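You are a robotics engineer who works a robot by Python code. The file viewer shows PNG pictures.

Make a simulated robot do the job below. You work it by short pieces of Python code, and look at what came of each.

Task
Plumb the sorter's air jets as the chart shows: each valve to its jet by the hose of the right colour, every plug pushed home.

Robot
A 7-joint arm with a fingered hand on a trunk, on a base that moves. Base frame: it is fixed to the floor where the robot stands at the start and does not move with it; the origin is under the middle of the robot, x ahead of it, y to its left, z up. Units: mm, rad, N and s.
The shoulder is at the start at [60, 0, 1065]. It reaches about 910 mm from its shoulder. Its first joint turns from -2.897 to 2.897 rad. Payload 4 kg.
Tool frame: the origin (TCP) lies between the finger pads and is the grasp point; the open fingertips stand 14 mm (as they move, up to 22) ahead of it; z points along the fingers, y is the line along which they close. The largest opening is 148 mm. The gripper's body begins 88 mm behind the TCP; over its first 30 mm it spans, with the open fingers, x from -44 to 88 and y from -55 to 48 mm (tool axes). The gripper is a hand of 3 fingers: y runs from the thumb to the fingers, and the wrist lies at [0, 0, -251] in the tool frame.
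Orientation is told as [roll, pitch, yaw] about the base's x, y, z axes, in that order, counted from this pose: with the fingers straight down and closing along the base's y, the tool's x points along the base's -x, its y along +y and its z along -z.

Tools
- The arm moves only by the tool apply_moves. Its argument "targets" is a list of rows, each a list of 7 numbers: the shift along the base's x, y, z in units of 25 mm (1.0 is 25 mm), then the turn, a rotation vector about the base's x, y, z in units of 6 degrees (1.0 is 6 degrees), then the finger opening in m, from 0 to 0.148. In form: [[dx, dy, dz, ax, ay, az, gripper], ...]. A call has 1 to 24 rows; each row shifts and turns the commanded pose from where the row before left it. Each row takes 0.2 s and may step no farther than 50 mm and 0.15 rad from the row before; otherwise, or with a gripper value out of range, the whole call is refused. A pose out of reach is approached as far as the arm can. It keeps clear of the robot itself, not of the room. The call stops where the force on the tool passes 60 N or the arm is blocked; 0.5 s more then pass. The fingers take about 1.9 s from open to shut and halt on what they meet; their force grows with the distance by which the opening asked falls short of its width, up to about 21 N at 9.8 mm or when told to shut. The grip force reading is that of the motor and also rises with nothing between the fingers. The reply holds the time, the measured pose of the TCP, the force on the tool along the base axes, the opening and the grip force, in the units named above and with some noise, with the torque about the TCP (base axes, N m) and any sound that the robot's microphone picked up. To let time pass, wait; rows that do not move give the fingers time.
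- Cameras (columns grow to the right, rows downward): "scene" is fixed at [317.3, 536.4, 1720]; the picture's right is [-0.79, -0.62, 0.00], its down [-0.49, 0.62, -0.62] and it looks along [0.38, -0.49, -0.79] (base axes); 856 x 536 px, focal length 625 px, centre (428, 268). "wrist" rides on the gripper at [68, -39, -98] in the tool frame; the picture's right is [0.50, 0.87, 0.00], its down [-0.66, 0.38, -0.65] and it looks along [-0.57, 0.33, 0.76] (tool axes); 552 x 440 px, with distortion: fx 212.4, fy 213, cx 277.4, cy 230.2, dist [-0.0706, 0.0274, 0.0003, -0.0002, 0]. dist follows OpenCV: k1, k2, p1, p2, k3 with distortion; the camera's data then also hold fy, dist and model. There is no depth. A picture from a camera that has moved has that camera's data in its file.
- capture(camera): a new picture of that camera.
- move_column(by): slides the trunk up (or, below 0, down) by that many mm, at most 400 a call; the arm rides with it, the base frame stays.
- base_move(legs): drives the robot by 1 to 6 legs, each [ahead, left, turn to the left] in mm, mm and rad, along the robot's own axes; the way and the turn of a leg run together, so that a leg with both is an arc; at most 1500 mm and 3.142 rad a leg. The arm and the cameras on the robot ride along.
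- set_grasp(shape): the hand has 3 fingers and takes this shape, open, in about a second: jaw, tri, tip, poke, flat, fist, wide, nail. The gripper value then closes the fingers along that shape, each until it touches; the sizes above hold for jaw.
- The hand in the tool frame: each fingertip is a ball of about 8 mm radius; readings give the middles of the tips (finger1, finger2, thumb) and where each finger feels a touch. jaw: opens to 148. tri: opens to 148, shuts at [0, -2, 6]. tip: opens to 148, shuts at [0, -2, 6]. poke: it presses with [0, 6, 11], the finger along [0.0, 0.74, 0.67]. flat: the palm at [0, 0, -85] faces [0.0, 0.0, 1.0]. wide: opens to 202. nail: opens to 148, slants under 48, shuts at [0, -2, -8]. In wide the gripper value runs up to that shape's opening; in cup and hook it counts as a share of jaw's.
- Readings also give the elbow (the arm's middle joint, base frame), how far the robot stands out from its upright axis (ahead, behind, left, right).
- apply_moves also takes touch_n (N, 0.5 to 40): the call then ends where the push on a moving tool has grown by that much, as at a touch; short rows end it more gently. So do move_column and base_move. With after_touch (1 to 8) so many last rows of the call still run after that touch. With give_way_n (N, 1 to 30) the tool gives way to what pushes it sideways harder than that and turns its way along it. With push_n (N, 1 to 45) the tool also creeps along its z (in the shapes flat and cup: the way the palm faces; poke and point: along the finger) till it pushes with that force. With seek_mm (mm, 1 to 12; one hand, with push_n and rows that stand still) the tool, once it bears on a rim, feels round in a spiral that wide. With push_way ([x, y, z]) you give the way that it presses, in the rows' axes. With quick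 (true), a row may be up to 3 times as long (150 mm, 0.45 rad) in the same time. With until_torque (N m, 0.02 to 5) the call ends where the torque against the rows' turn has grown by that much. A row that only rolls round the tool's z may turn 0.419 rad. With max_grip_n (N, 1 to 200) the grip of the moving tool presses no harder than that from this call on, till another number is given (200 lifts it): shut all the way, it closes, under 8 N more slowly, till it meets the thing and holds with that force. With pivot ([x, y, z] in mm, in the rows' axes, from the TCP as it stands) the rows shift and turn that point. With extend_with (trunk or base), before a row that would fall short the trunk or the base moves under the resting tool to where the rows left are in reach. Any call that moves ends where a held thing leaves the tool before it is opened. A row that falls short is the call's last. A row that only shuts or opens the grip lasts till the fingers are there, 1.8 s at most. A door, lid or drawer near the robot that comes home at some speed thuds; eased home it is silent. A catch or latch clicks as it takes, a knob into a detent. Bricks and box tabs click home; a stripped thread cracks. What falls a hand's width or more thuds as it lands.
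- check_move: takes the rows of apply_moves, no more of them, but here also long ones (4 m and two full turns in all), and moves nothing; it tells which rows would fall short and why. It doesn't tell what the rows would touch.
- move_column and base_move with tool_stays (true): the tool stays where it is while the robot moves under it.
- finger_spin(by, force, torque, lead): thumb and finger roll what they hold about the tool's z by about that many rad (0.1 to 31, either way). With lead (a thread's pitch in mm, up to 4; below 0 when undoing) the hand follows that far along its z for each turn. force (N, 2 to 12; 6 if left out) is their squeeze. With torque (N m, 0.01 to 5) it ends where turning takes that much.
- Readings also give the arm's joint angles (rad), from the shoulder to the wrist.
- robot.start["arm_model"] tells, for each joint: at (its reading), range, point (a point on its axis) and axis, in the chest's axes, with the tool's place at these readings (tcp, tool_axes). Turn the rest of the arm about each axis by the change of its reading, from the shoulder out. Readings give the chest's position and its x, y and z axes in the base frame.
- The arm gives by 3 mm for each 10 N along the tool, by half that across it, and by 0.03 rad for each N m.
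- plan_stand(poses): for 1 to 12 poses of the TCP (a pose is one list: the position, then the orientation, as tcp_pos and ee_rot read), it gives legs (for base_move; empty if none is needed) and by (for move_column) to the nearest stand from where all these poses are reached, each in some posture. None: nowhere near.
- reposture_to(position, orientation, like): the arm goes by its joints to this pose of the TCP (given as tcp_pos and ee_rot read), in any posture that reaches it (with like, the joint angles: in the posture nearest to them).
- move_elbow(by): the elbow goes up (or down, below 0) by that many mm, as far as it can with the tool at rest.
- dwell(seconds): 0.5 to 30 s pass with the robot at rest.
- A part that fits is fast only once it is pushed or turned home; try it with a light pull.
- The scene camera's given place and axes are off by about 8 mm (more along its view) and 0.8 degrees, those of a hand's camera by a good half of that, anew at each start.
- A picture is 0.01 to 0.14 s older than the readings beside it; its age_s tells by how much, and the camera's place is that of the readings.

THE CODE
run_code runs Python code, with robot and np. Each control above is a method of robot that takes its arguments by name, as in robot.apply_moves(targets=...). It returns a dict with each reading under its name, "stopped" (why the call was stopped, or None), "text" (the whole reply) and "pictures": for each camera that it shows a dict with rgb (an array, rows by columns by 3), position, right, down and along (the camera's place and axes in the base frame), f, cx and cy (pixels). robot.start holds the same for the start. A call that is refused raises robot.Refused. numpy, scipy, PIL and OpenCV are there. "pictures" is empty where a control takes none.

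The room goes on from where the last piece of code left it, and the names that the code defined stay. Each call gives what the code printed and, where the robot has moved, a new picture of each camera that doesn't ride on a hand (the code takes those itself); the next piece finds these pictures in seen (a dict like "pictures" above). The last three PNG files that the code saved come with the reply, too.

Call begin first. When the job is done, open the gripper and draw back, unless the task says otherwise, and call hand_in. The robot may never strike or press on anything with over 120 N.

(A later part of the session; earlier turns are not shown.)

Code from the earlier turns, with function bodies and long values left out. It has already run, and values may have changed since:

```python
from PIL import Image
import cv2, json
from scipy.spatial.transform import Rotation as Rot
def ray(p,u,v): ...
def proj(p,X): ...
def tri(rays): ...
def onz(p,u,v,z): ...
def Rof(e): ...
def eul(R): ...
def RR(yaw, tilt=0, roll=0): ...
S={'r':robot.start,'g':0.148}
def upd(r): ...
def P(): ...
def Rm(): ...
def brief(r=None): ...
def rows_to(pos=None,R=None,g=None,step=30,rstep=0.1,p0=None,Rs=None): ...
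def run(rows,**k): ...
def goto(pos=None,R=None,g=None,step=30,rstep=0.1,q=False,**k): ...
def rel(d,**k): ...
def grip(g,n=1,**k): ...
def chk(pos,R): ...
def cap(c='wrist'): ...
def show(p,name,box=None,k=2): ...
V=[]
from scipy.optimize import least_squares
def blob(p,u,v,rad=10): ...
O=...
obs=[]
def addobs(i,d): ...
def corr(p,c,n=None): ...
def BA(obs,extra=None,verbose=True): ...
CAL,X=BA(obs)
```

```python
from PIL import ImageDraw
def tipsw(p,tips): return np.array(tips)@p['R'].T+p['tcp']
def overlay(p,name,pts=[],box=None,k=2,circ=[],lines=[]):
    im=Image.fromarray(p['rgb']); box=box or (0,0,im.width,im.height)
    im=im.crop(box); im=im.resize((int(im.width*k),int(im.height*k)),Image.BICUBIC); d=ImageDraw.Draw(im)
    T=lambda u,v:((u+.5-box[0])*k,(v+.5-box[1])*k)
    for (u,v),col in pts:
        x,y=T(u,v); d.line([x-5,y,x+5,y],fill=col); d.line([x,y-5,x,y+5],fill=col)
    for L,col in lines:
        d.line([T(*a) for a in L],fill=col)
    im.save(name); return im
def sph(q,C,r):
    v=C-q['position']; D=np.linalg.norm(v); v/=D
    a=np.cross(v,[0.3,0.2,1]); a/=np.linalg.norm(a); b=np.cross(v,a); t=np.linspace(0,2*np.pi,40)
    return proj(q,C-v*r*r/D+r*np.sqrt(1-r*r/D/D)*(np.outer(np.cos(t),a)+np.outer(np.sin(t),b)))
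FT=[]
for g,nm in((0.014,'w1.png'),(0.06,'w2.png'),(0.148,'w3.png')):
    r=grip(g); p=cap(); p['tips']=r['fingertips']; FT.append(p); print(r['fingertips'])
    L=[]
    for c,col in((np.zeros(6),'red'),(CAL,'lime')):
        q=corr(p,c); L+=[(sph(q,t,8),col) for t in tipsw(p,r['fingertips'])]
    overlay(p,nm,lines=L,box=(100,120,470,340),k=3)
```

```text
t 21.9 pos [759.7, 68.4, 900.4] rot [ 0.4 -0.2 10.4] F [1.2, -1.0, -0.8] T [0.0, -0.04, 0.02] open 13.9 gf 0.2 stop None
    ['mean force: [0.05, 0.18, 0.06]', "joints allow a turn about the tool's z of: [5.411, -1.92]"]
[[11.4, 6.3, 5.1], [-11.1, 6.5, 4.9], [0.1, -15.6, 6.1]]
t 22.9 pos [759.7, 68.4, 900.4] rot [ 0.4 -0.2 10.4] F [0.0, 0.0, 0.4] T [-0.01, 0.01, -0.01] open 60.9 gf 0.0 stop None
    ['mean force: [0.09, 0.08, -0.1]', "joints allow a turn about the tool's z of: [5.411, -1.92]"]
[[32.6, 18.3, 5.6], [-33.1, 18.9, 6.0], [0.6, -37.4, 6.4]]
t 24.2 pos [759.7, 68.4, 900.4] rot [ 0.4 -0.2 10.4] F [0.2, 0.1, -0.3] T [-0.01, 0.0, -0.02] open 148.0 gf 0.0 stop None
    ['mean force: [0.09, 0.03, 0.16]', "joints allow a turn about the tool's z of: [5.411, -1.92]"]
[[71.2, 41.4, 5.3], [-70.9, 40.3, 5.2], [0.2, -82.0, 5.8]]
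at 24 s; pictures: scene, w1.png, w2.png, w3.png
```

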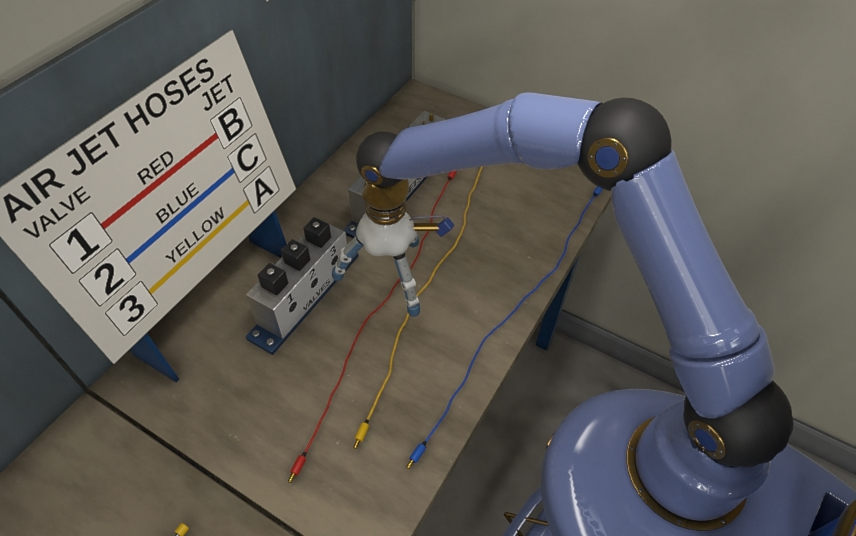

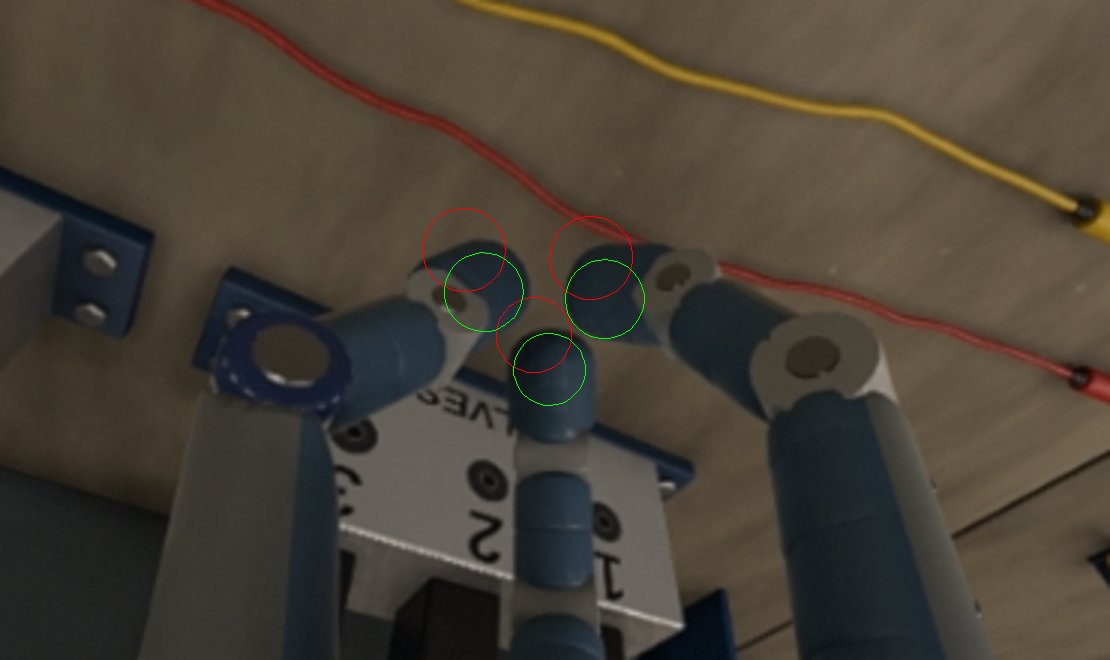

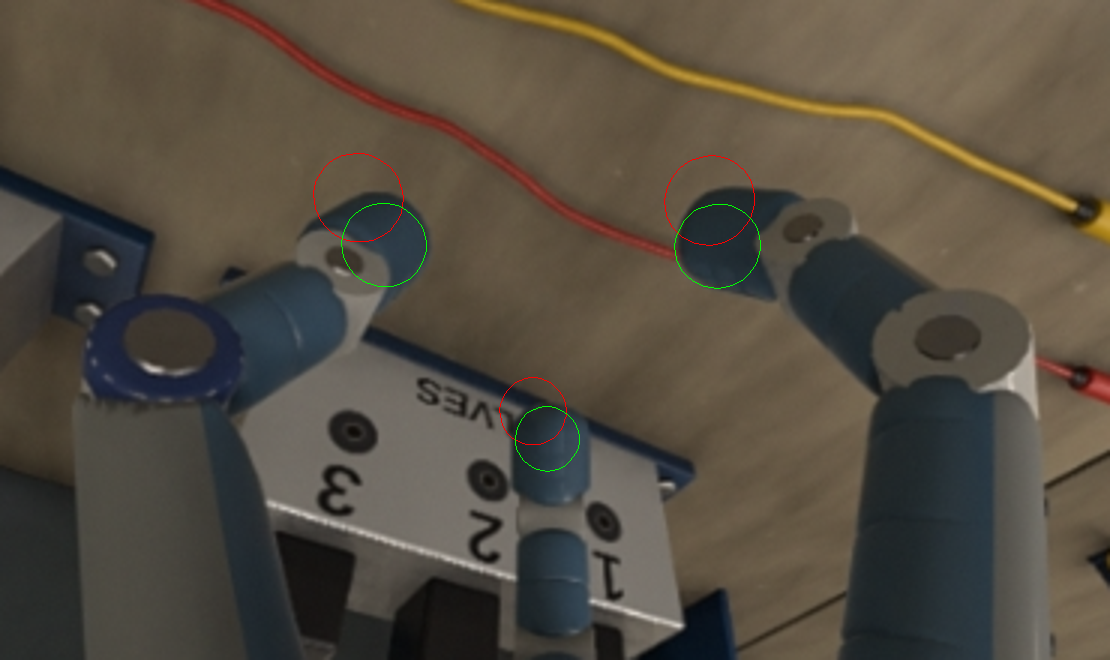

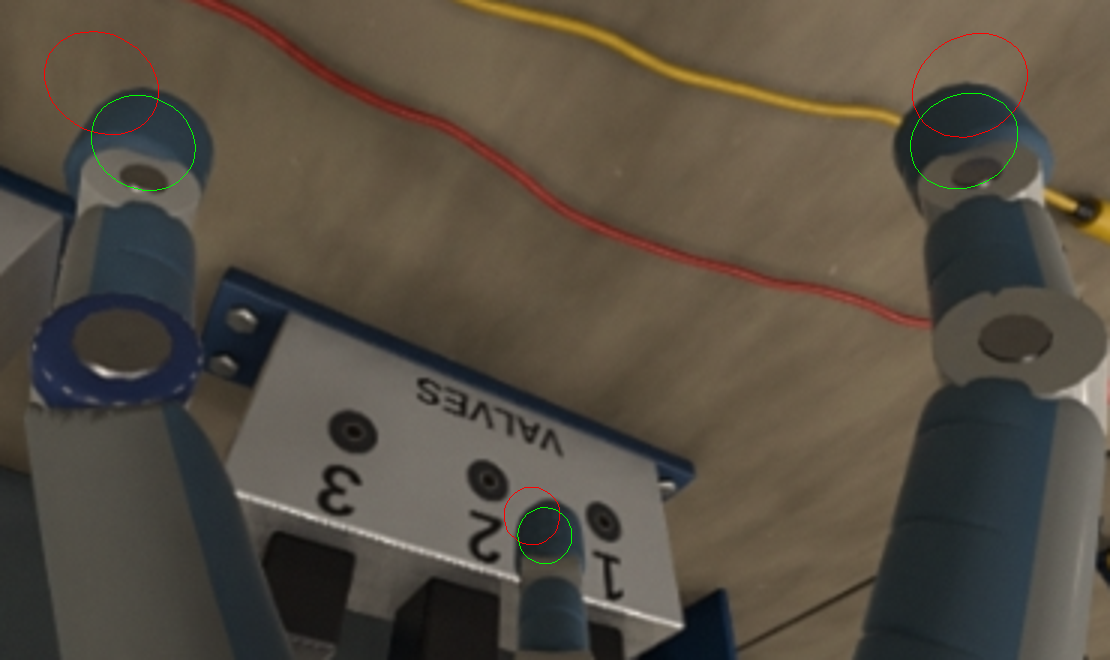

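```python
def toolplane(p,u,v,ax,val):
    q=corr(p,CAL); o,d=ray(q,u,v); o=(o-p['tcp'])@p['R']; d=d@p['R']
    return o+d*(val-o[ax])/d[ax]
for p,pts in ((FT[0],[(291,355),(450,300)]),(FT[1],[(170,341),(345,260)]),(FT[2],[(122,340),(143,178)])):
    print([toolplane(p,100+u/3-.5,120+v/3-.5,0,xx) for (u,v),xx in zip(pts,(9.5,8))])
show(V[2],'w1.png',(390,30,552,160),7)
goto([690,270,850],RR(-23)); V.append(cap()); show(V[-1],'w2.png')
```

```text
[array([  9.5 , -45.49, -37.43]), array([  8.  , -24.92, -11.19])]
[array([  9.5 , -58.87, -42.15]), array([  8.  , -43.49, -12.44])]
[array([  9.5 , -63.29, -44.44]), array([  8.  , -74.71, -13.38])]
t 26.3 pos [692.7, 270.1, 848.6] rot [ -0.2  -0.1 -23.1] F [-0.3, 0.2, 0.5] T [0.03, 0.01, 0.0] open 148.0 gf 0.0 stop None
    ["joints allow a turn about the tool's z of: [4.363, -2.967]"]
at 26 s; pictures: scene, w1.png, w2.png
```

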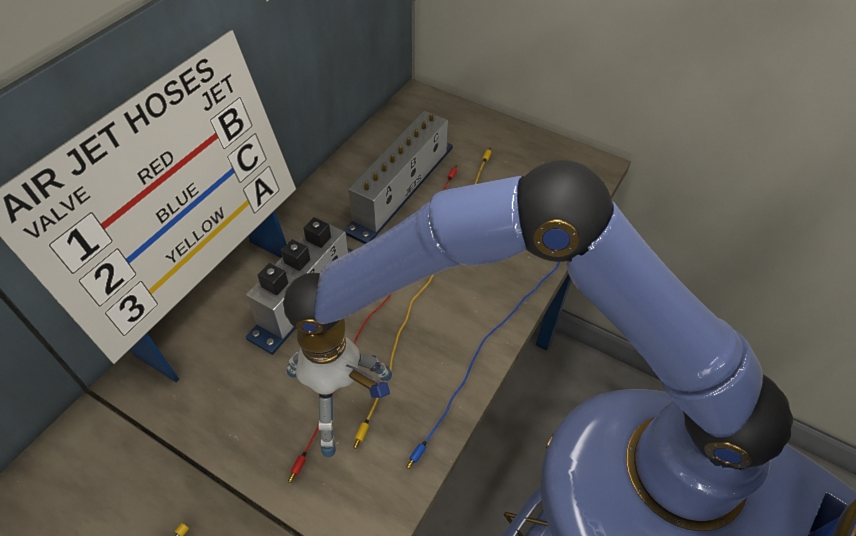

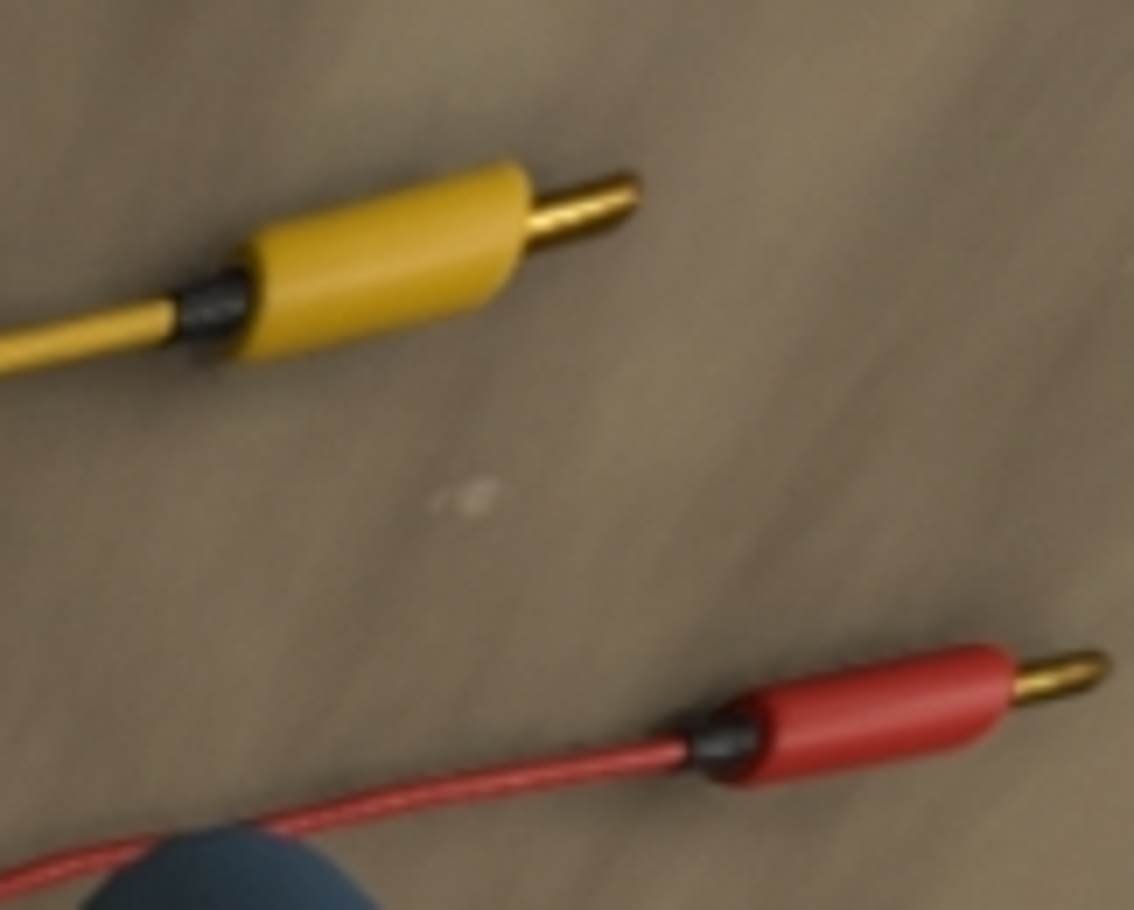

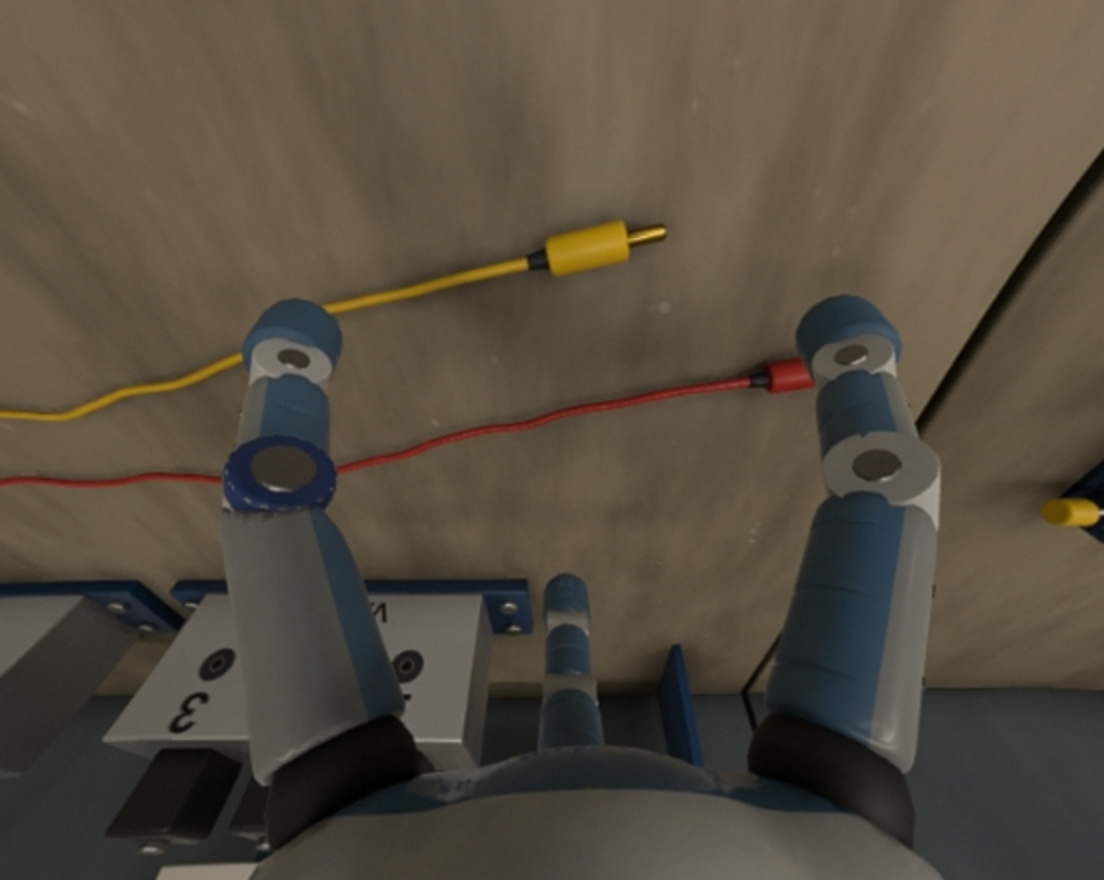

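```python
addobs(5,dict(yt=(666,232),v3=(217,664),tm=(105,741),tp=(463,739)))
CAL,X=BA(obs)
q=corr(V[5],CAL)
pp=[onz(q,u/2-.25,v/2-.25,786) for u,v in [(527,263),(548,257),(627,240),(666,232),(582,229),(590,268)]]
print(np.array(pp)); print([np.linalg.norm(pp[i+1]-pp[i]) for i in range(5)])
goto([690,270,900])
ims=[]
for sh in ('tip','nail','tri','jaw'):
    upd(robot.set_grasp(shape=sh)); r=grip(0.014); print(sh,r['fingertips']); p=cap(); ims.append(p['rgb'][140:380,120:460])
Image.fromarray(np.vstack([np.hstack(ims[:2]),np.hstack(ims[2:])])).resize((1360,960),Image.BICUBIC).save('w1.png')
```

```text
5 v3 -0.2 0.1 [11.49 21.28]
cal [ 8.34 -7.82  0.11] [-0.05  0.02  0.63] sd [1.47 1.7  3.  ] [0.22 0.21 0.33] rms 0.4533193452969104
A [ 909.36 -100.4   837.98] [3.29 2.18 3.88]
B [ 919.94 -187.2   839.32] [3.11 2.41 3.92]
bt [551.71 270.6  784.97] [2.33 3.04 6.44]
jp [903.52 -50.93 876.64] [3.39 1.97 3.68]
rt [672.78 397.84 785.8 ] [2.03 5.58 5.89]
tm [890.63  41.1  877.27] [1.85 1.75 3.36]
tp [863.72 235.82 876.06] [1.52 1.43 3.25]
v1 [867.81 196.25 837.87] [1.17 1.41 3.27]
v2 [876.14 136.97 837.84] [1.14 1.51 3.27]
v3 [884.67  77.71 837.72] [1.3  1.55 3.29]
yt [634.27 298.09 786.17] [1.57 1.97 3.95]
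[[650.43 252.26 786.  ]
 [647.6  259.5  786.  ]
 [638.89 286.06 786.  ]
 [634.74 298.82 786.  ]
 [637.24 270.1  786.  ]
 [649.65 274.84 786.  ]]
[np.float64(7.772449728026212), np.float64(27.95597610507227), np.float64(13.409514525123232), np.float64(28.826701727057717), np.float64(13.287247433079246)]
t 27.2 pos [688.3, 269.6, 901.8] rot [ -0.2  -0.1 -23. ] F [-0.8, 0.4, -0.7] T [0.04, 0.0, 0.02] open 148.0 gf 0.0 stop None
    ["joints allow a turn about the tool's z of: [4.363, -2.967]"]
t 31.2 pos [688.4, 270.1, 901.3] rot [ -0.3  -0.1 -23. ] F [-0.5, 0.2, -0.6] T [-0.02, -0.01, -0.02] open 12.6 gf 0.0 stop None
    ['mean force: [-0.02, 0.13, 0.07]', "joints allow a turn about the tool's z of: [4.363, -2.967]"]
tip [[8.9, 5.2, 4.4], [-9.2, 6.4, 4.8], [-0.4, -13.7, 4.8]]
t 35.3 pos [688.4, 270.1, 901.3] rot [ -0.3  -0.1 -23. ] F [0.7, -0.9, -0.2] T [0.01, 0.01, 0.02] open 14.4 gf 0.1 stop None
    ['mean force: [-0.1, -0.03, -0.1]', "joints allow a turn about the tool's z of: [4.363, -2.967]"]
nail [[11.4, 7.5, -8.7], [-12.1, 6.3, -9.1], [0.3, -14.5, -7.2]]
t 39.3 pos [688.4, 270.1, 901.3] rot [ -0.3  -0.1 -23. ] F [-0.8, 0.4, 0.0] T [-0.02, 0.02, 0.0] open 13.7 gf 0.1 stop None
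    ['mean force: [-0.1, 0.04, 0.06]', "joints allow a turn about the tool's z of: [4.363, -2.967]"]
tri [[11.9, 6.5, 5.1], [-11.6, 7.0, 4.3], [0.1, -15.4, 6.3]]
t 43.3 pos [688.4, 270.1, 901.3] rot [ -0.3  -0.1 -23. ] F [-0.1, -0.7, 0.1] T [0.02, 0.01, -0.01] open 13.4 gf 0.1 stop None
    ['mean force: [0.09, 0.03, 0.12]', "joints allow a turn about the tool's z of: [4.363, -2.967]"]
jaw [[11.0, 7.0, 4.6], [-11.4, 6.8, 5.9], [0.9, -14.6, 6.1]]
at 43 s; pictures: scene, w1.png
```

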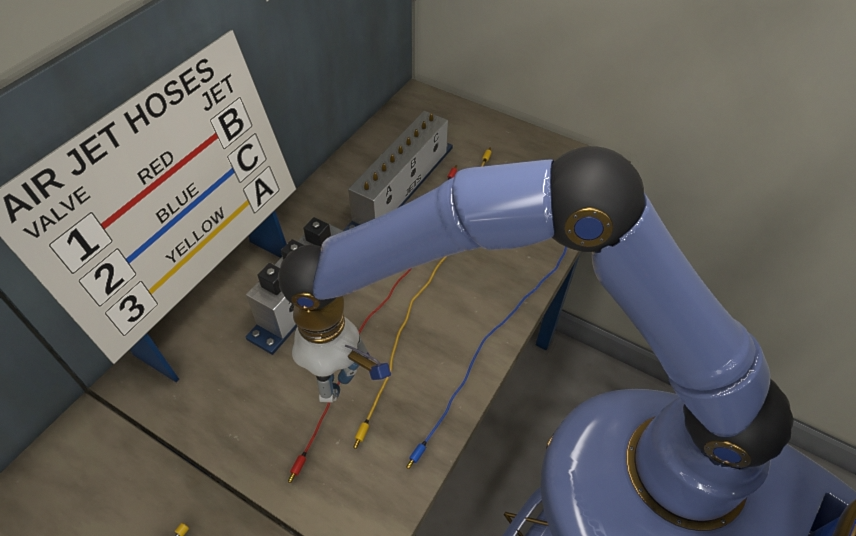

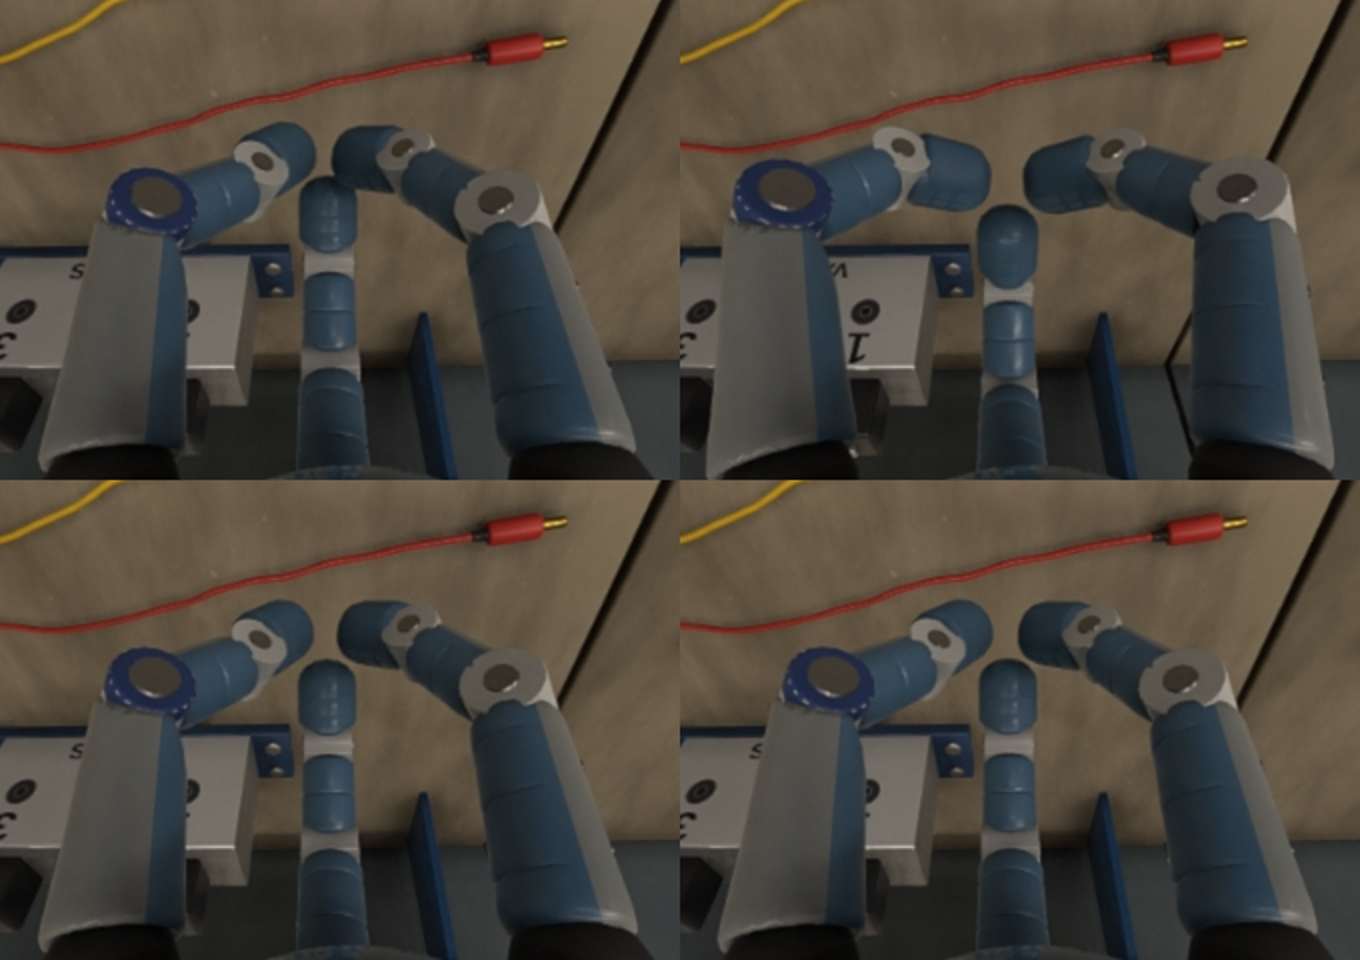

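```python
goto([760,330,820],RR(-23),g=0.03)
V.append(cap()); show(V[-1],'w1.png')
r=rel([0,0,-40],step=2,touch_n=2.5); print(r['text'])
r=upd(robot.dwell(seconds=1)); print(r['text'])
```

```text
t 44.9 pos [761.1, 331.1, 819.0] rot [ -0.3   0.  -23. ] F [0.0, 0.5, 0.6] T [0.01, 0.02, -0.01] open 30.0 gf 0.1 stop None
    ["joints allow a turn about the tool's z of: [4.014, -2.793]"]
t 48.3 pos [758.7, 332.2, 794.5] rot [  0.1   0.3 -23. ] F [0.1, -0.4, 0.5] T [0.0, -0.04, -0.01] open 30.4 gf 0.0 stop stopped in row 14: the force on the tool changed by as much as was asked; the commanded pose now lies on the row's line, as far along as the tool got
    ['touch: [-, [-19.2, 8.3, 15.3], [-3.8, -24.6, 15.4]]', "joints allow a turn about the tool's z of: [4.014, -2.793]", "stopped in row 14: the force on the tool changed by as much as was asked; the commanded pose now lies on the row's line, as far along as the tool got"]
clock: 48.3
tcp_pos: [758.7, 332.2, 794.5]
ee_rot: [0.002, 0.006, -0.401]
wrist_force: [0.1, -0.4, 0.5]
wrist_torque: [0.0, -0.04, -0.01]
opening: 30.4
grasp_force: 0.0
shape: jaw
fingertips: [[18.6, 10.8, 5.7], [-18.5, 11.5, 5.7], [-0.2, -23.1, 6.0]]
touch: [-, [-19.2, 8.3, 15.3], [-3.8, -24.6, 15.4]]
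joint angles: [-0.318, 1.065, 0.286, 1.138, -0.295, 0.981, -0.541]
elbow: [523.0, 168.0, 1198.5]
joints allow a turn about the tool's z of: [4.014, -2.793]
trunk travel left (down, up): [-500.0, 90.0]
robot x, y, heading: [167.7, 60.2, 0.001]
stands out: [655.0, 330.0, 326.0, 315.0]
chest position: [170.4, 61.4, 1064.3]
chest axes: [[1.0, 0.0014, -0.0001], [-0.0014, 1.0, -0.0001], [0.0001, 0.0001, 1.0]]
stopped in row 14: the force on the tool changed by as much as was asked; the commanded pose now lies on the row's line, as far along as the tool got
clock: 49.3
tcp_pos: [758.6, 332.2, 794.8]
ee_rot: [0.002, 0.006, -0.401]
wrist_force: [-0.3, 0.9, 1.4]
mean force: [-0.48, -0.05, 1.32]
wrist_torque: [-0.01, 0.0, 0.02]
opening: 29.9
grasp_force: 0.0
shape: jaw
fingertips: [[18.6, 10.8, 5.7], [-20.2, 10.8, 6.1], [-0.2, -23.1, 6.0]]
touch: [-, [-19.1, 9.2, 14.2], -]
joint angles: [-0.318, 1.065, 0.286, 1.14, -0.295, 0.979, -0.541]
elbow: [523.0, 168.0, 1198.5]
trunk travel left (down, up): [-500.0, 90.0]
robot x, y, heading: [167.7, 60.2, 0.001]
stands out: [654.0, 330.0, 326.0, 315.0]
chest position: [170.4, 61.4, 1064.3]
chest axes: [[1.0, 0.0015, 0.0], [-0.0015, 1.0, -0.0001], [0.0, 0.0001, 1.0]]
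at 49 s; pictures: scene, w1.png
```

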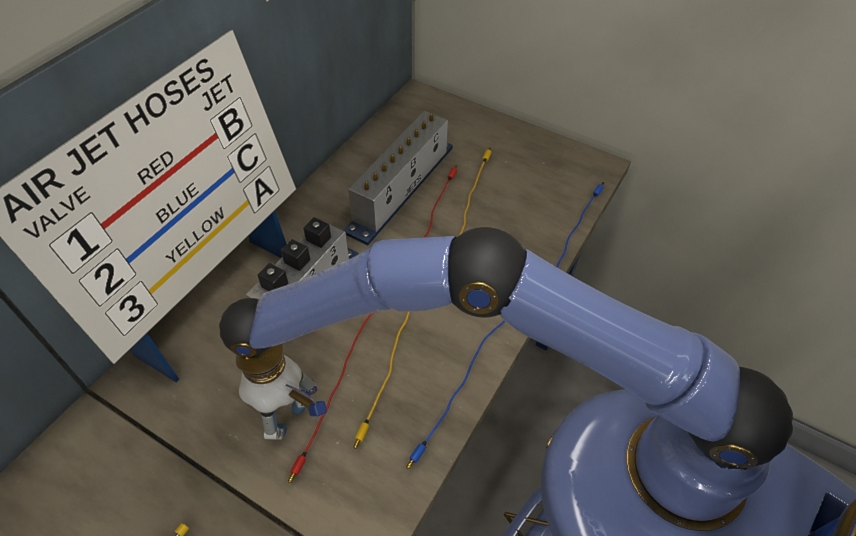

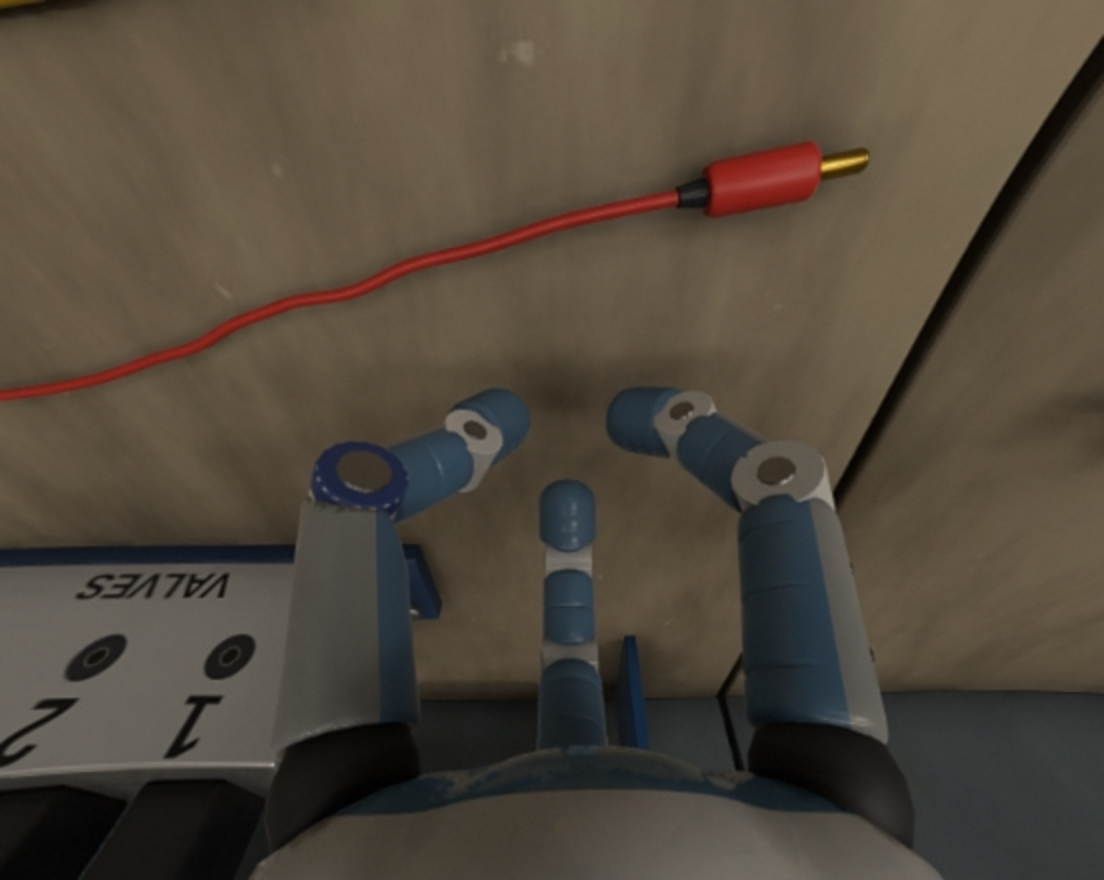

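```python
goto([740,320,900])
addobs(6,dict(v1=(230,656),v2=(96,657),rt=(869,157),tp=(276,763)))
ZT=780.4
extra=lambda c,X:[np.array([(X[k][2]-(ZT+6.5))/0.7 for k in('rt','yt','bt')])]
CAL,X=BA(obs,extra)
q=corr(V[6],CAL)
pp=np.array([onz(q,u/2-.25,v/2-.25,ZT+6.5) for u,v in [(677,197),(708,192),(820,168),(869,157)]]);print(pp, np.linalg.norm(np.diff(pp,axis=0),axis=1))
am=robot.start['arm_model']; AT=np.array(am['at']);PT=np.array(am['point']);AX=np.array(am['axis']);AX/=np.linalg.norm(AX,axis=1)[:,None];RG=np.array(am['range'])
def FK(qq,chest=None,hd=None):
    chest=np.array(S['r']['chest position']) if chest is None else np.array(chest,float)
    C=np.array(S['r']['chest axes']).T if hd is None else Rot.from_euler('z',hd,degrees=True).as_matrix()
    R=np.eye(3);t=np.zeros(3);pts=[]
    for i in range(7):
        pts.append(R@PT[i]+t)
        Ri=Rot.from_rotvec(AX[i]*(qq[i]-AT[i])).as_matrix()
        t=t+R@(PT[i]-Ri@PT[i]);R=R@Ri
    return chest+C@(R@np.array(am['tcp'])+t),C@R@np.array(am['tool_axes']).T,chest+np.array(pts)@C.T
print(FK(S['r']['joint angles'])[0],P())
def IK(pos,R,q0,chest=None,hd=None,w=0.5):
    q0=np.clip(q0,RG[:,0]+.02,RG[:,1]-.02)
    def f(qq):
        p,Rr,_=FK(qq,chest,hd); return np.r_[p-pos,300*Rot.from_matrix(Rr@R.T).as_rotvec(),w*(qq-q0)]
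    o=least_squares(f,q0,bounds=(RG[:,0],RG[:,1])); return o.x,np.linalg.norm(o.fun[:6])
def RP(psi,t,top='thumb'):
    t=np.radians(t); z=np.array([np.sin(t),0,-np.cos(t)]); y=np.array([-np.cos(t),0,-np.sin(t)])
    R=np.stack([np.cross(y,z),y,z],1)
    if top=='f1': R=R@Rot.from_euler('z',-120,degrees=True).as_matrix()
    return Rot.from_euler('z',psi,degrees=True).as_matrix()@R
print(RP(0,0,'f1')@[.866,.5,0])
for top in('thumb','f1'):
    for nm,pos,psi,ch in(('pickL',[680,365,797],107,[170,61,1065]),('ins1',[845,193,850],8.5,[170,61,1065]),('pickR',[880,-290,797],-85,[170,-120,1065]),('insB',[897,-190,850],8,[170,-120,1065])):
        sols=[]
        for j7 in(-2.5,0,2.5):
          for j5 in (-1.5,0,1.5):
            qq,e=IK(np.array(pos,float),RP(psi,55,top),np.array([0,.8,0,1.5,j5,.8,j7]),ch,0)
            if e<1: sols.append(qq)
        print(top,nm); 
        for qq in sols: print('  ',qq,FK(qq,ch,0)[2][3].round())
```

```text
t 50.5 pos [739.8, 318.7, 898.4] rot [  0.1   0.3 -23. ] F [-0.7, -0.4, 0.1] T [-0.01, -0.03, -0.01] open 29.8 gf 0.1 stop None
    ["joints allow a turn about the tool's z of: [4.189, -2.793]"]
6 v1 -0.3 0.3 [16.59 29.65]
6 v2 -0.2 0.3 [14.56 35.85]
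cal [ 8.18 -8.29 -0.98] [-0.06  0.04  0.52] sd [1.34 1.52 1.72] [0.18 0.2  0.26] rms 0.44436168947122945
A [ 910.05 -100.57  838.63] [2.89 1.92 2.97]
B [ 920.72 -187.37  839.96] [2.64 2.19 3.09]
bt [551.65 269.78 786.88] [1.61 1.95 0.7 ]
jp [904.06 -51.03 877.4 ] [3.15 1.74 2.76]
rt [672.36 398.05 786.79] [1.56 1.95 0.68]
tm [890.94  41.11 878.08] [1.74 1.52 2.28]
tp [863.8  235.95 876.8 ] [1.3  1.3  1.83]
v1 [867.9  196.35 838.6 ] [1.07 1.27 1.85]
v2 [876.13 136.97 838.79] [1.09 1.29 1.96]
v3 [884.91  77.72 838.51] [1.23 1.31 2.09]
yt [633.9  297.89 786.97] [1.42 1.67 0.68]
[[687.29 351.53 786.9 ]
 [685.06 359.45 786.9 ]
 [675.93 386.77 786.9 ]
 [672.12 398.15 786.9 ]] [ 8.23 28.81 12.  ]
[741.02 318.16 899.89] [739.8 318.7 898.4]
[ 1. -0.  0.]
thumb pickL
   [-0.05  1.1   0.23  1.48 -2.2  -0.99 -2.41] [ 545.   85. 1187.]
   [-0.27  1.08 -0.09  1.48 -1.93 -1.17 -2.52] [ 534.  142. 1191.]
   [-0.34  1.09 -0.2   1.48  1.29  1.23  0.6 ] [ 529.  160. 1189.]
   [0.34 1.32 0.86 1.48 0.14 0.75 1.23] [ 553.  -23. 1125.]
   [0.03 1.12 0.36 1.48 0.82 0.92 0.8 ] [ 548.   63. 1181.]
   [-0.24  1.08 -0.05  1.48  1.18  1.14  0.64] [ 536.  134. 1192.]
   [ 0.51  1.65  1.3   1.48 -0.63  0.85  1.75] [ 540.  -72. 1030.]
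   [0.37 1.36 0.93 1.48 0.02 0.75 1.31] [ 552.  -33. 1113.]
   [-0.01  1.11  0.3   1.48  0.88  0.96  0.77] [ 547.   74. 1185.]
thumb ins1
   [ 0.54  1.17  1.02  1.95 -2.6   0.86 -1.22] [ 519.  -76. 1178.]
   [-0.42  0.8  -0.22  1.95  0.01 -0.55 -2.96] [ 476.  163. 1274.]
   [-0.39  0.8  -0.18  1.95  0.04 -0.55 -3.  ] [ 478.  156. 1275.]
   [-0.01  0.81  0.28  1.95 -2.85  0.6  -0.38] [ 498.   73. 1272.]
   [ 0.49  1.11  0.95  1.95  0.53 -0.82  2.02] [ 518.  -60. 1196.]
   [-0.79  0.94 -0.68  1.95  2.86  0.59  0.77] [ 450.  248. 1242.]
   [-0.19  0.79  0.06  1.95  0.18 -0.57  3.  ] [ 489.  113. 1277.]
   [-0.1   0.8   0.17  1.95  0.24 -0.58  2.88] [ 494.   94. 1275.]
   [ 0.06  0.83  0.37  1.95  0.33 -0.61  2.67] [ 501.   58. 1268.]
thumb pickR
   [-0.04  1.42  0.04  0.7  -1.08  1.25 -1.11] [ 568. -105. 1079.]
   [-0.27  1.49 -0.66  0.7  -0.34  1.1  -1.31] [ 562.  -53. 1062.]
   [-0.39  1.67 -1.28  0.7   0.4   1.1  -1.57] [ 552.  -26. 1020.]
   [ 0.01  1.43  0.19  0.7  -1.23  1.3  -1.09] [ 568. -116. 1077.]
   [-0.17  1.44 -0.34  0.7  -0.69  1.15 -1.2 ] [ 566.  -75. 1074.]
   [-0.11  1.43 -0.16  0.7   2.26 -1.19  1.99] [ 567.  -89. 1078.]
   [ 0.28  1.67  1.27  0.7   0.85 -1.67  1.98] [ 561. -178. 1021.]
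   [ 0.12  1.47  0.55  0.7   1.56 -1.43  2.07] [ 568. -143. 1067.]
   [-0.05  1.42  0.03  0.7   2.07 -1.25  2.03] [ 568. -104. 1079.]
thumb insB
   [ 0.15  0.87 -0.08  1.75 -0.67 -0.52 -2.69] [ 507. -164. 1255.]
   [ 0.28  0.87  0.1   1.75 -0.59 -0.46 -2.87] [ 500. -195. 1255.]
   [ 0.36  0.88  0.2   1.75 -0.53 -0.42 -3.  ] [ 496. -213. 1252.]
   [ 0.81  1.1   0.84  1.75 -2.86  0.36 -1.11] [ 463. -327. 1196.]
   [ 0.93  1.26  1.05  1.75  0.56 -0.44  1.56] [ 449. -363. 1153.]
   [ 0.14  0.87 -0.09  1.75  2.47  0.52  0.46] [ 507. -162. 1255.]
   [ 0.5   0.91  0.39  1.75 -0.36 -0.37  3.  ] [ 488. -246. 1244.]
   [ 0.6   0.95  0.52  1.75 -0.21 -0.35  2.77] [ 482. -269. 1236.]
   [-0.34  1.05 -0.75  1.75  2.4   0.82  1.01] [ 526.  -42. 1210.]
f1 pickL
   [ 0.29  1.27  0.77  1.48  0.29  0.77 -0.96] [ 553.   -8. 1140.]
   [-0.01  1.11  0.3   1.48  0.88  0.96 -1.33] [ 547.   74. 1185.]
   [-0.26  1.08 -0.08  1.48  1.2   1.16 -1.46] [ 534.  139. 1191.]
   [ 0.5   1.6   1.25  1.48 -0.54  0.82 -0.4 ] [ 542.  -68. 1044.]
   [ 0.33  1.31  0.84  1.48  0.18  0.76 -0.89] [ 553.  -19. 1129.]
   [-0.06  1.09  0.21  1.48  0.96  1.   -1.37] [ 544.   89. 1188.]
   [ 0.02  1.11  0.33  1.48 -2.29 -0.94  1.83] [ 547.   67. 1183.]
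   [ 0.53  1.71  1.38  1.48  2.39 -0.89  2.87] [ 535.  -75. 1011.]
   [ 0.45  1.5   1.12  1.48  2.82 -0.77  2.59] [ 547.  -57. 1074.]
f1 ins1
   [ 0.09  0.84  0.41  1.95 -2.79  0.63 -2.61] [ 503.   50. 1265.]
   [ 0.22  0.89  0.57  1.95 -2.72  0.67 -2.78] [ 508.   19. 1253.]
   [-0.79  0.94 -0.68  1.95  2.86  0.59 -1.32] [ 450.  248. 1242.]
   [-0.18  0.79  0.07  1.95  0.19 -0.57  0.9 ] [ 490.  111. 1277.]
   [ 0.    0.81  0.3   1.95  0.3  -0.6   0.65] [ 499.   71. 1271.]
   [ 0.14  0.86  0.47  1.95  0.38 -0.64  0.46] [ 505.   38. 1261.]
   [ 0.53  1.15  1.    1.95 -2.61  0.85  3.  ] [ 519.  -71. 1184.]
   [-0.63  0.86 -0.48  1.95 -0.15 -0.56  1.55] [ 463.  210. 1261.]
   [-0.43  0.8  -0.23  1.95  0.01 -0.55  1.24] [ 476.  165. 1274.]
f1 pickR
   [-0.38  1.64 -1.18  0.7  -2.86 -1.09 -0.48] [ 554.  -28. 1028.]
   [ 0.12  1.47  0.55  0.7   1.56 -1.43 -0.02] [ 568. -143. 1067.]
   [-0.05  1.42  0.    0.7   2.09 -1.24 -0.07] [ 568. -102. 1079.]
   [-0.15  1.44 -0.28  0.7  -0.75  1.16  3.  ] [ 566.  -79. 1075.]
   [-0.23  1.47 -0.54  0.7  -0.47  1.11  2.92] [ 563.  -61. 1067.]
   [-0.38  1.64 -1.17  0.7   0.27  1.09  2.66] [ 554.  -29. 1029.]
f1 insB
   [ 0.23  0.87  0.03  1.75  2.52  0.48 -1.75] [ 503. -184. 1255.]
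   [ 0.48  0.91  0.36  1.75 -0.39 -0.38  0.95] [ 489. -241. 1246.]
   [ 0.67  0.99  0.62  1.75 -0.06 -0.34  0.45] [ 476. -288. 1226.]
   [-0.27  1.   -0.65  1.75  2.39  0.77 -1.17] [ 524.  -62. 1223.]
   [ 0.01  0.89 -0.27  1.75 -0.72 -0.59  1.67] [ 513. -131. 1250.]
   [ 0.08  0.87 -0.16  1.75 -0.69 -0.55  1.58] [ 510. -150. 1253.]
   [ 0.25  0.87  0.05  1.75 -0.62 -0.47  1.37] [ 502. -186. 1255.]
at 50 s; pictures: scene
```

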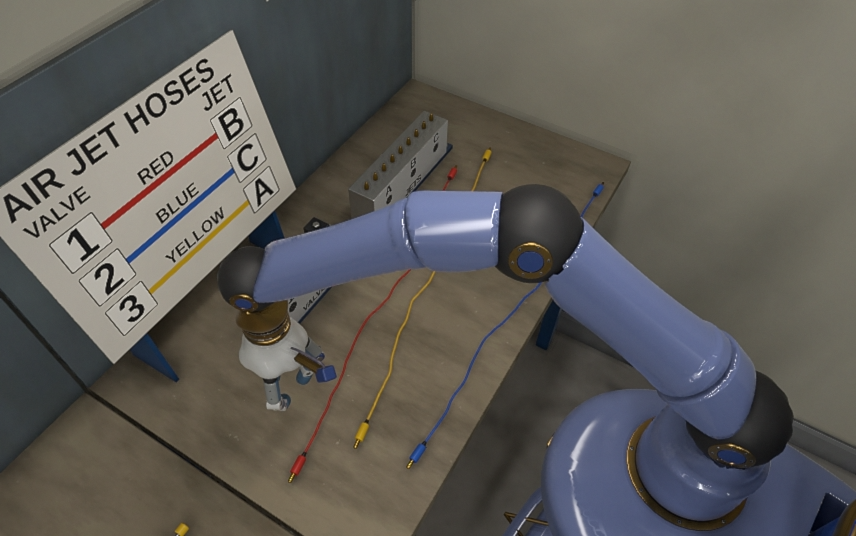

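```python
goto([600,150,1080],RR(-90),step=40,rstep=.13)
q0=np.array(S['r']['joint angles']); print(q0)
tp=np.array([700,200,1060.]); Rt=RP(30,75,'f1')
q1,e=IK(tp,Rt,np.array([0,.3,0,2.2,-.5,-.6,1.3])); print(q1,e)
for a in np.linspace(0,1,8): print(FK(q0+a*(q1-q0))[0], FK(q0+a*(q1-q0))[2][5])
```

```text
t 52.8 pos [602.6, 148.8, 1080.0] rot [  0.1  -0.2 -90.1] F [0.2, 0.6, 0.3] T [-0.01, 0.01, 0.01] open 29.8 gf 0.0 stop None
    ["joints allow a turn about the tool's z of: [2.793, -3.142]"]
[-0.13  0.08  0.1   1.8  -0.01  1.25  0.25]
[-0.02  0.12  0.05  2.53 -0.58 -0.88  1.31] 0.0006049319013558425
[ 603.65  148.8  1079.72] [ 603.42  149.92 1330.32]
[ 649.7   133.27 1050.29] [ 598.2   139.59 1295.46]
[ 688.45  123.26 1031.83] [ 589.05  128.87 1261.8 ]
[ 717.52  122.06 1022.92] [ 576.08  118.03 1229.75]
[ 734.62  130.96 1022.03] [ 559.47  107.37 1199.69]
[ 737.91  149.09 1028.05] [ 539.44   97.15 1171.98]
[ 726.32  173.57 1040.62] [ 516.29   87.62 1146.93]
[ 700.  200. 1060.] [ 490.33   79.03 1124.86]
at 53 s; pictures: scene
```

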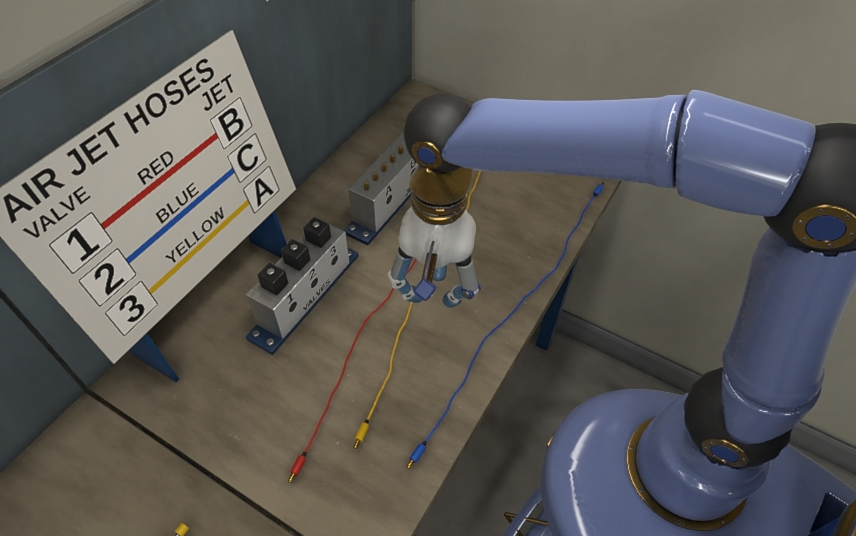

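```python
tp=np.array([740,210,1000.]); Rt=RP(30,70,'f1')
q1,e=IK(tp,Rt,np.array([0,.3,0,2.2,-.5,-.6,1.3])); print(q1,e)
r=upd(robot.reposture_to(position=tp.tolist(),orientation=eul(Rt).tolist(),like=q1.tolist())); brief(r); print(r['joint angles'])
def swing(pos,psi,t,psi0,t0,top='f1',g=None,step=25,dpsi=6,**k):
    p0=P(); pos=np.array(pos,float)
    n=int(max(1,np.ceil(np.linalg.norm(pos-p0)/step),np.ceil(np.hypot(psi-psi0,t-t0)/dpsi)))
    rows=[];pp=p0;Rp=Rm()
    for i in range(1,n+1):
        a=i/n;pn=p0+a*(pos-p0);Rn=RP(psi0+a*(psi-psi0),t0+a*(t-t0),top)
        rows+=rows_to(pn,Rn,g,step=49,rstep=.149,p0=pp,Rs=Rp);pp,Rp=pn,Rn
    r=run(rows,**k);brief(r);print(r['joint angles'],r['elbow']);return r
swing([690,345,880],108.5,55,30,70)
p=cap();show(p,'w1.png')
```

```text
[-0.04  0.34  0.06  2.4  -0.52 -0.85  1.24] 0.0006053459348540639
t 55.5 pos [740.1, 210.4, 999.9] rot [ 53.9  54.5 -90.5] F [0.3, -0.2, 0.3] T [0.0, -0.01, -0.03] open 29.8 gf 0.0 stop None
[0.012, 0.353, 0.119, 2.395, -0.524, -0.85, 1.216]
t 58.8 pos [689.0, 342.8, 879.9] rot [ 35.7  45.  -26.4] F [0.1, 0.8, 0.3] T [0.03, -0.01, -0.02] open 29.8 gf 0.0 stop None
    ["joints allow a turn about the tool's z of: [1.222, -5.236]"]
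[-0.12, 0.915, 0.065, 1.501, -2.145, -1.187, 1.838] [515.1, 100.2, 1244.0]
at 59 s; pictures: scene, w1.png
```

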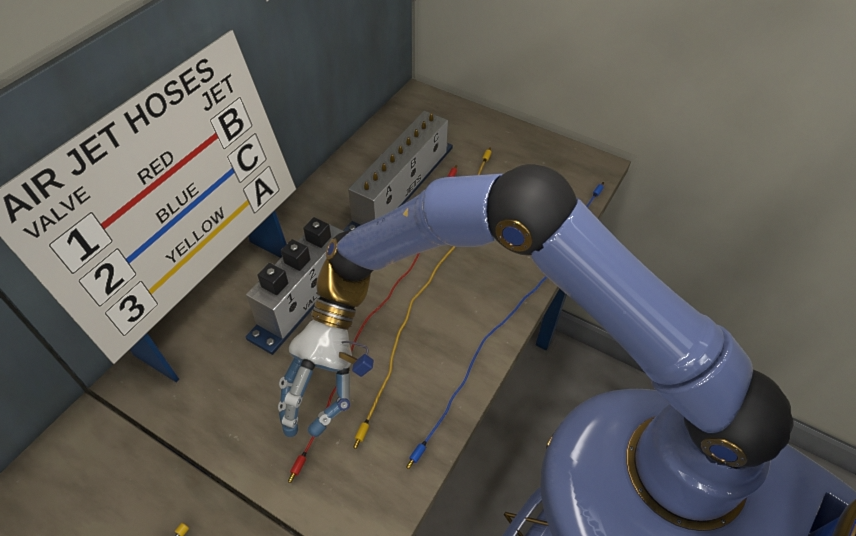

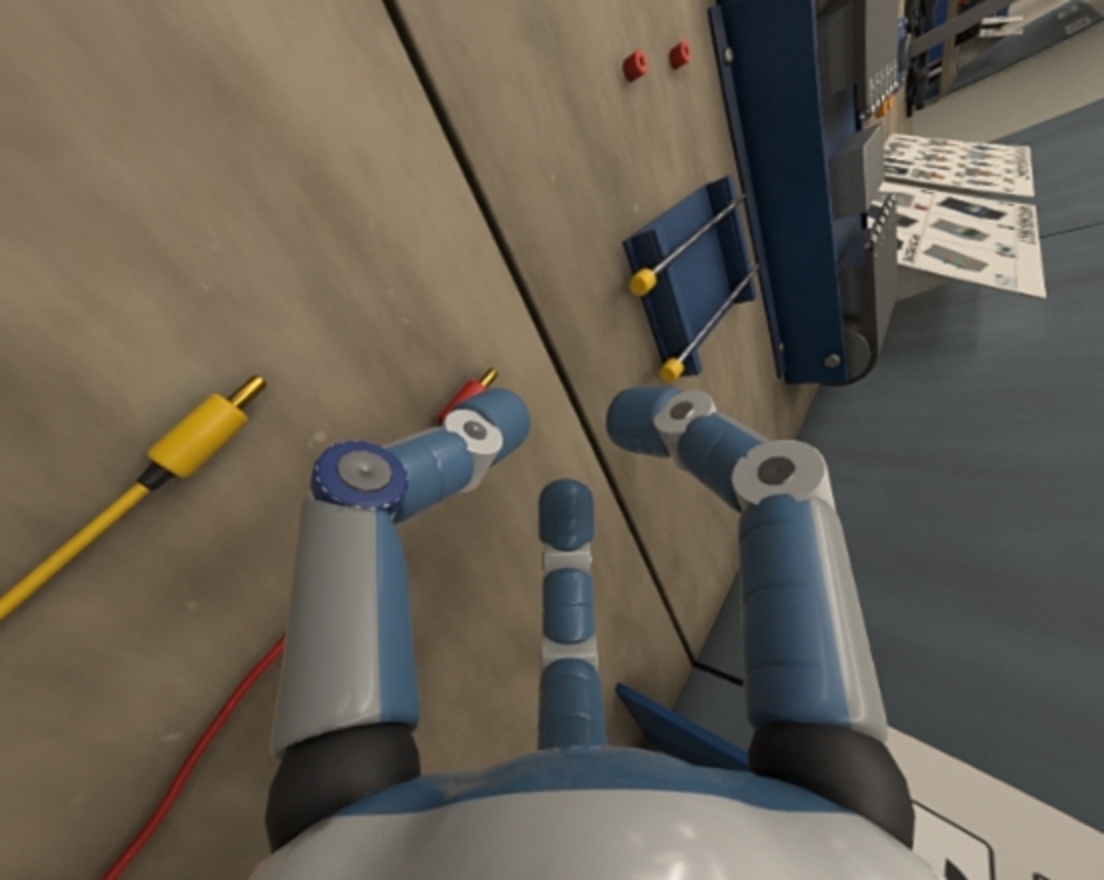

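```python
def hv(psi,el=0):
    psi,el=np.radians([psi,el]); return np.array([np.cos(psi)*np.cos(el),np.sin(psi)*np.cos(el),np.sin(el)])
LB,RB,LP=28.5,6.5,13.
def ring(c,a,r,n=28):
    u=np.cross(a,[0.1,0.2,1.]);u/=np.linalg.norm(u);v=np.cross(a,u);t=np.linspace(0,2*np.pi,n)
    return c+r*(np.outer(np.cos(t),u)+np.outer(np.sin(t),v))
def hull(q,pts):
    h=cv2.convexHull(proj(q,pts).astype(np.float32))[:,0]; return np.vstack([h,h[:1]])
def plugl(q,rear,a,col='cyan'):
    return [(hull(q,np.vstack([ring(rear,a,RB),ring(rear+LB*a,a,RB)])),col),
            (hull(q,np.vstack([ring(rear+LB*a,a,1.9),ring(rear+(LB+LP)*a,a,1.9)])),col),
            (hull(q,np.vstack([ring(rear,a,3.3),ring(rear-8*a,a,2.4)])),col)]
def tipl(p,q):
    return [(sph(q,t,8),'lime') for t in tipsw(p,S['r']['fingertips'])]
PIN=np.array([-7.2,-4.15,5.6])
def tcp_for(pinch,R): return np.array(pinch)-R@PIN
rear=np.array([685.06,359.45,786.9]); psi=108.5; TI=55
Rg=RP(psi,TI,'f1')
pinch=rear+7*hv(psi)+[0,0,1.5]
goto(tcp_for(pinch+[0,0,25],Rg),Rg,g=0.034,step=15)
p=cap();V.append(p);q=corr(p,CAL)
overlay(p,'w1.png',lines=plugl(q,rear,hv(psi))+tipl(p,q),box=(180,140,380,300),k=6);
```

```text
t 60.2 pos [684.1, 365.9, 822.9] rot [ 35.7  45.1 -26.4] F [-0.3, 0.2, 0.0] T [0.02, -0.01, 0.03] open 33.6 gf 0.0 stop None
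    ["joints allow a turn about the tool's z of: [1.222, -5.236]"]
at 60 s; pictures: scene, w1.png
```

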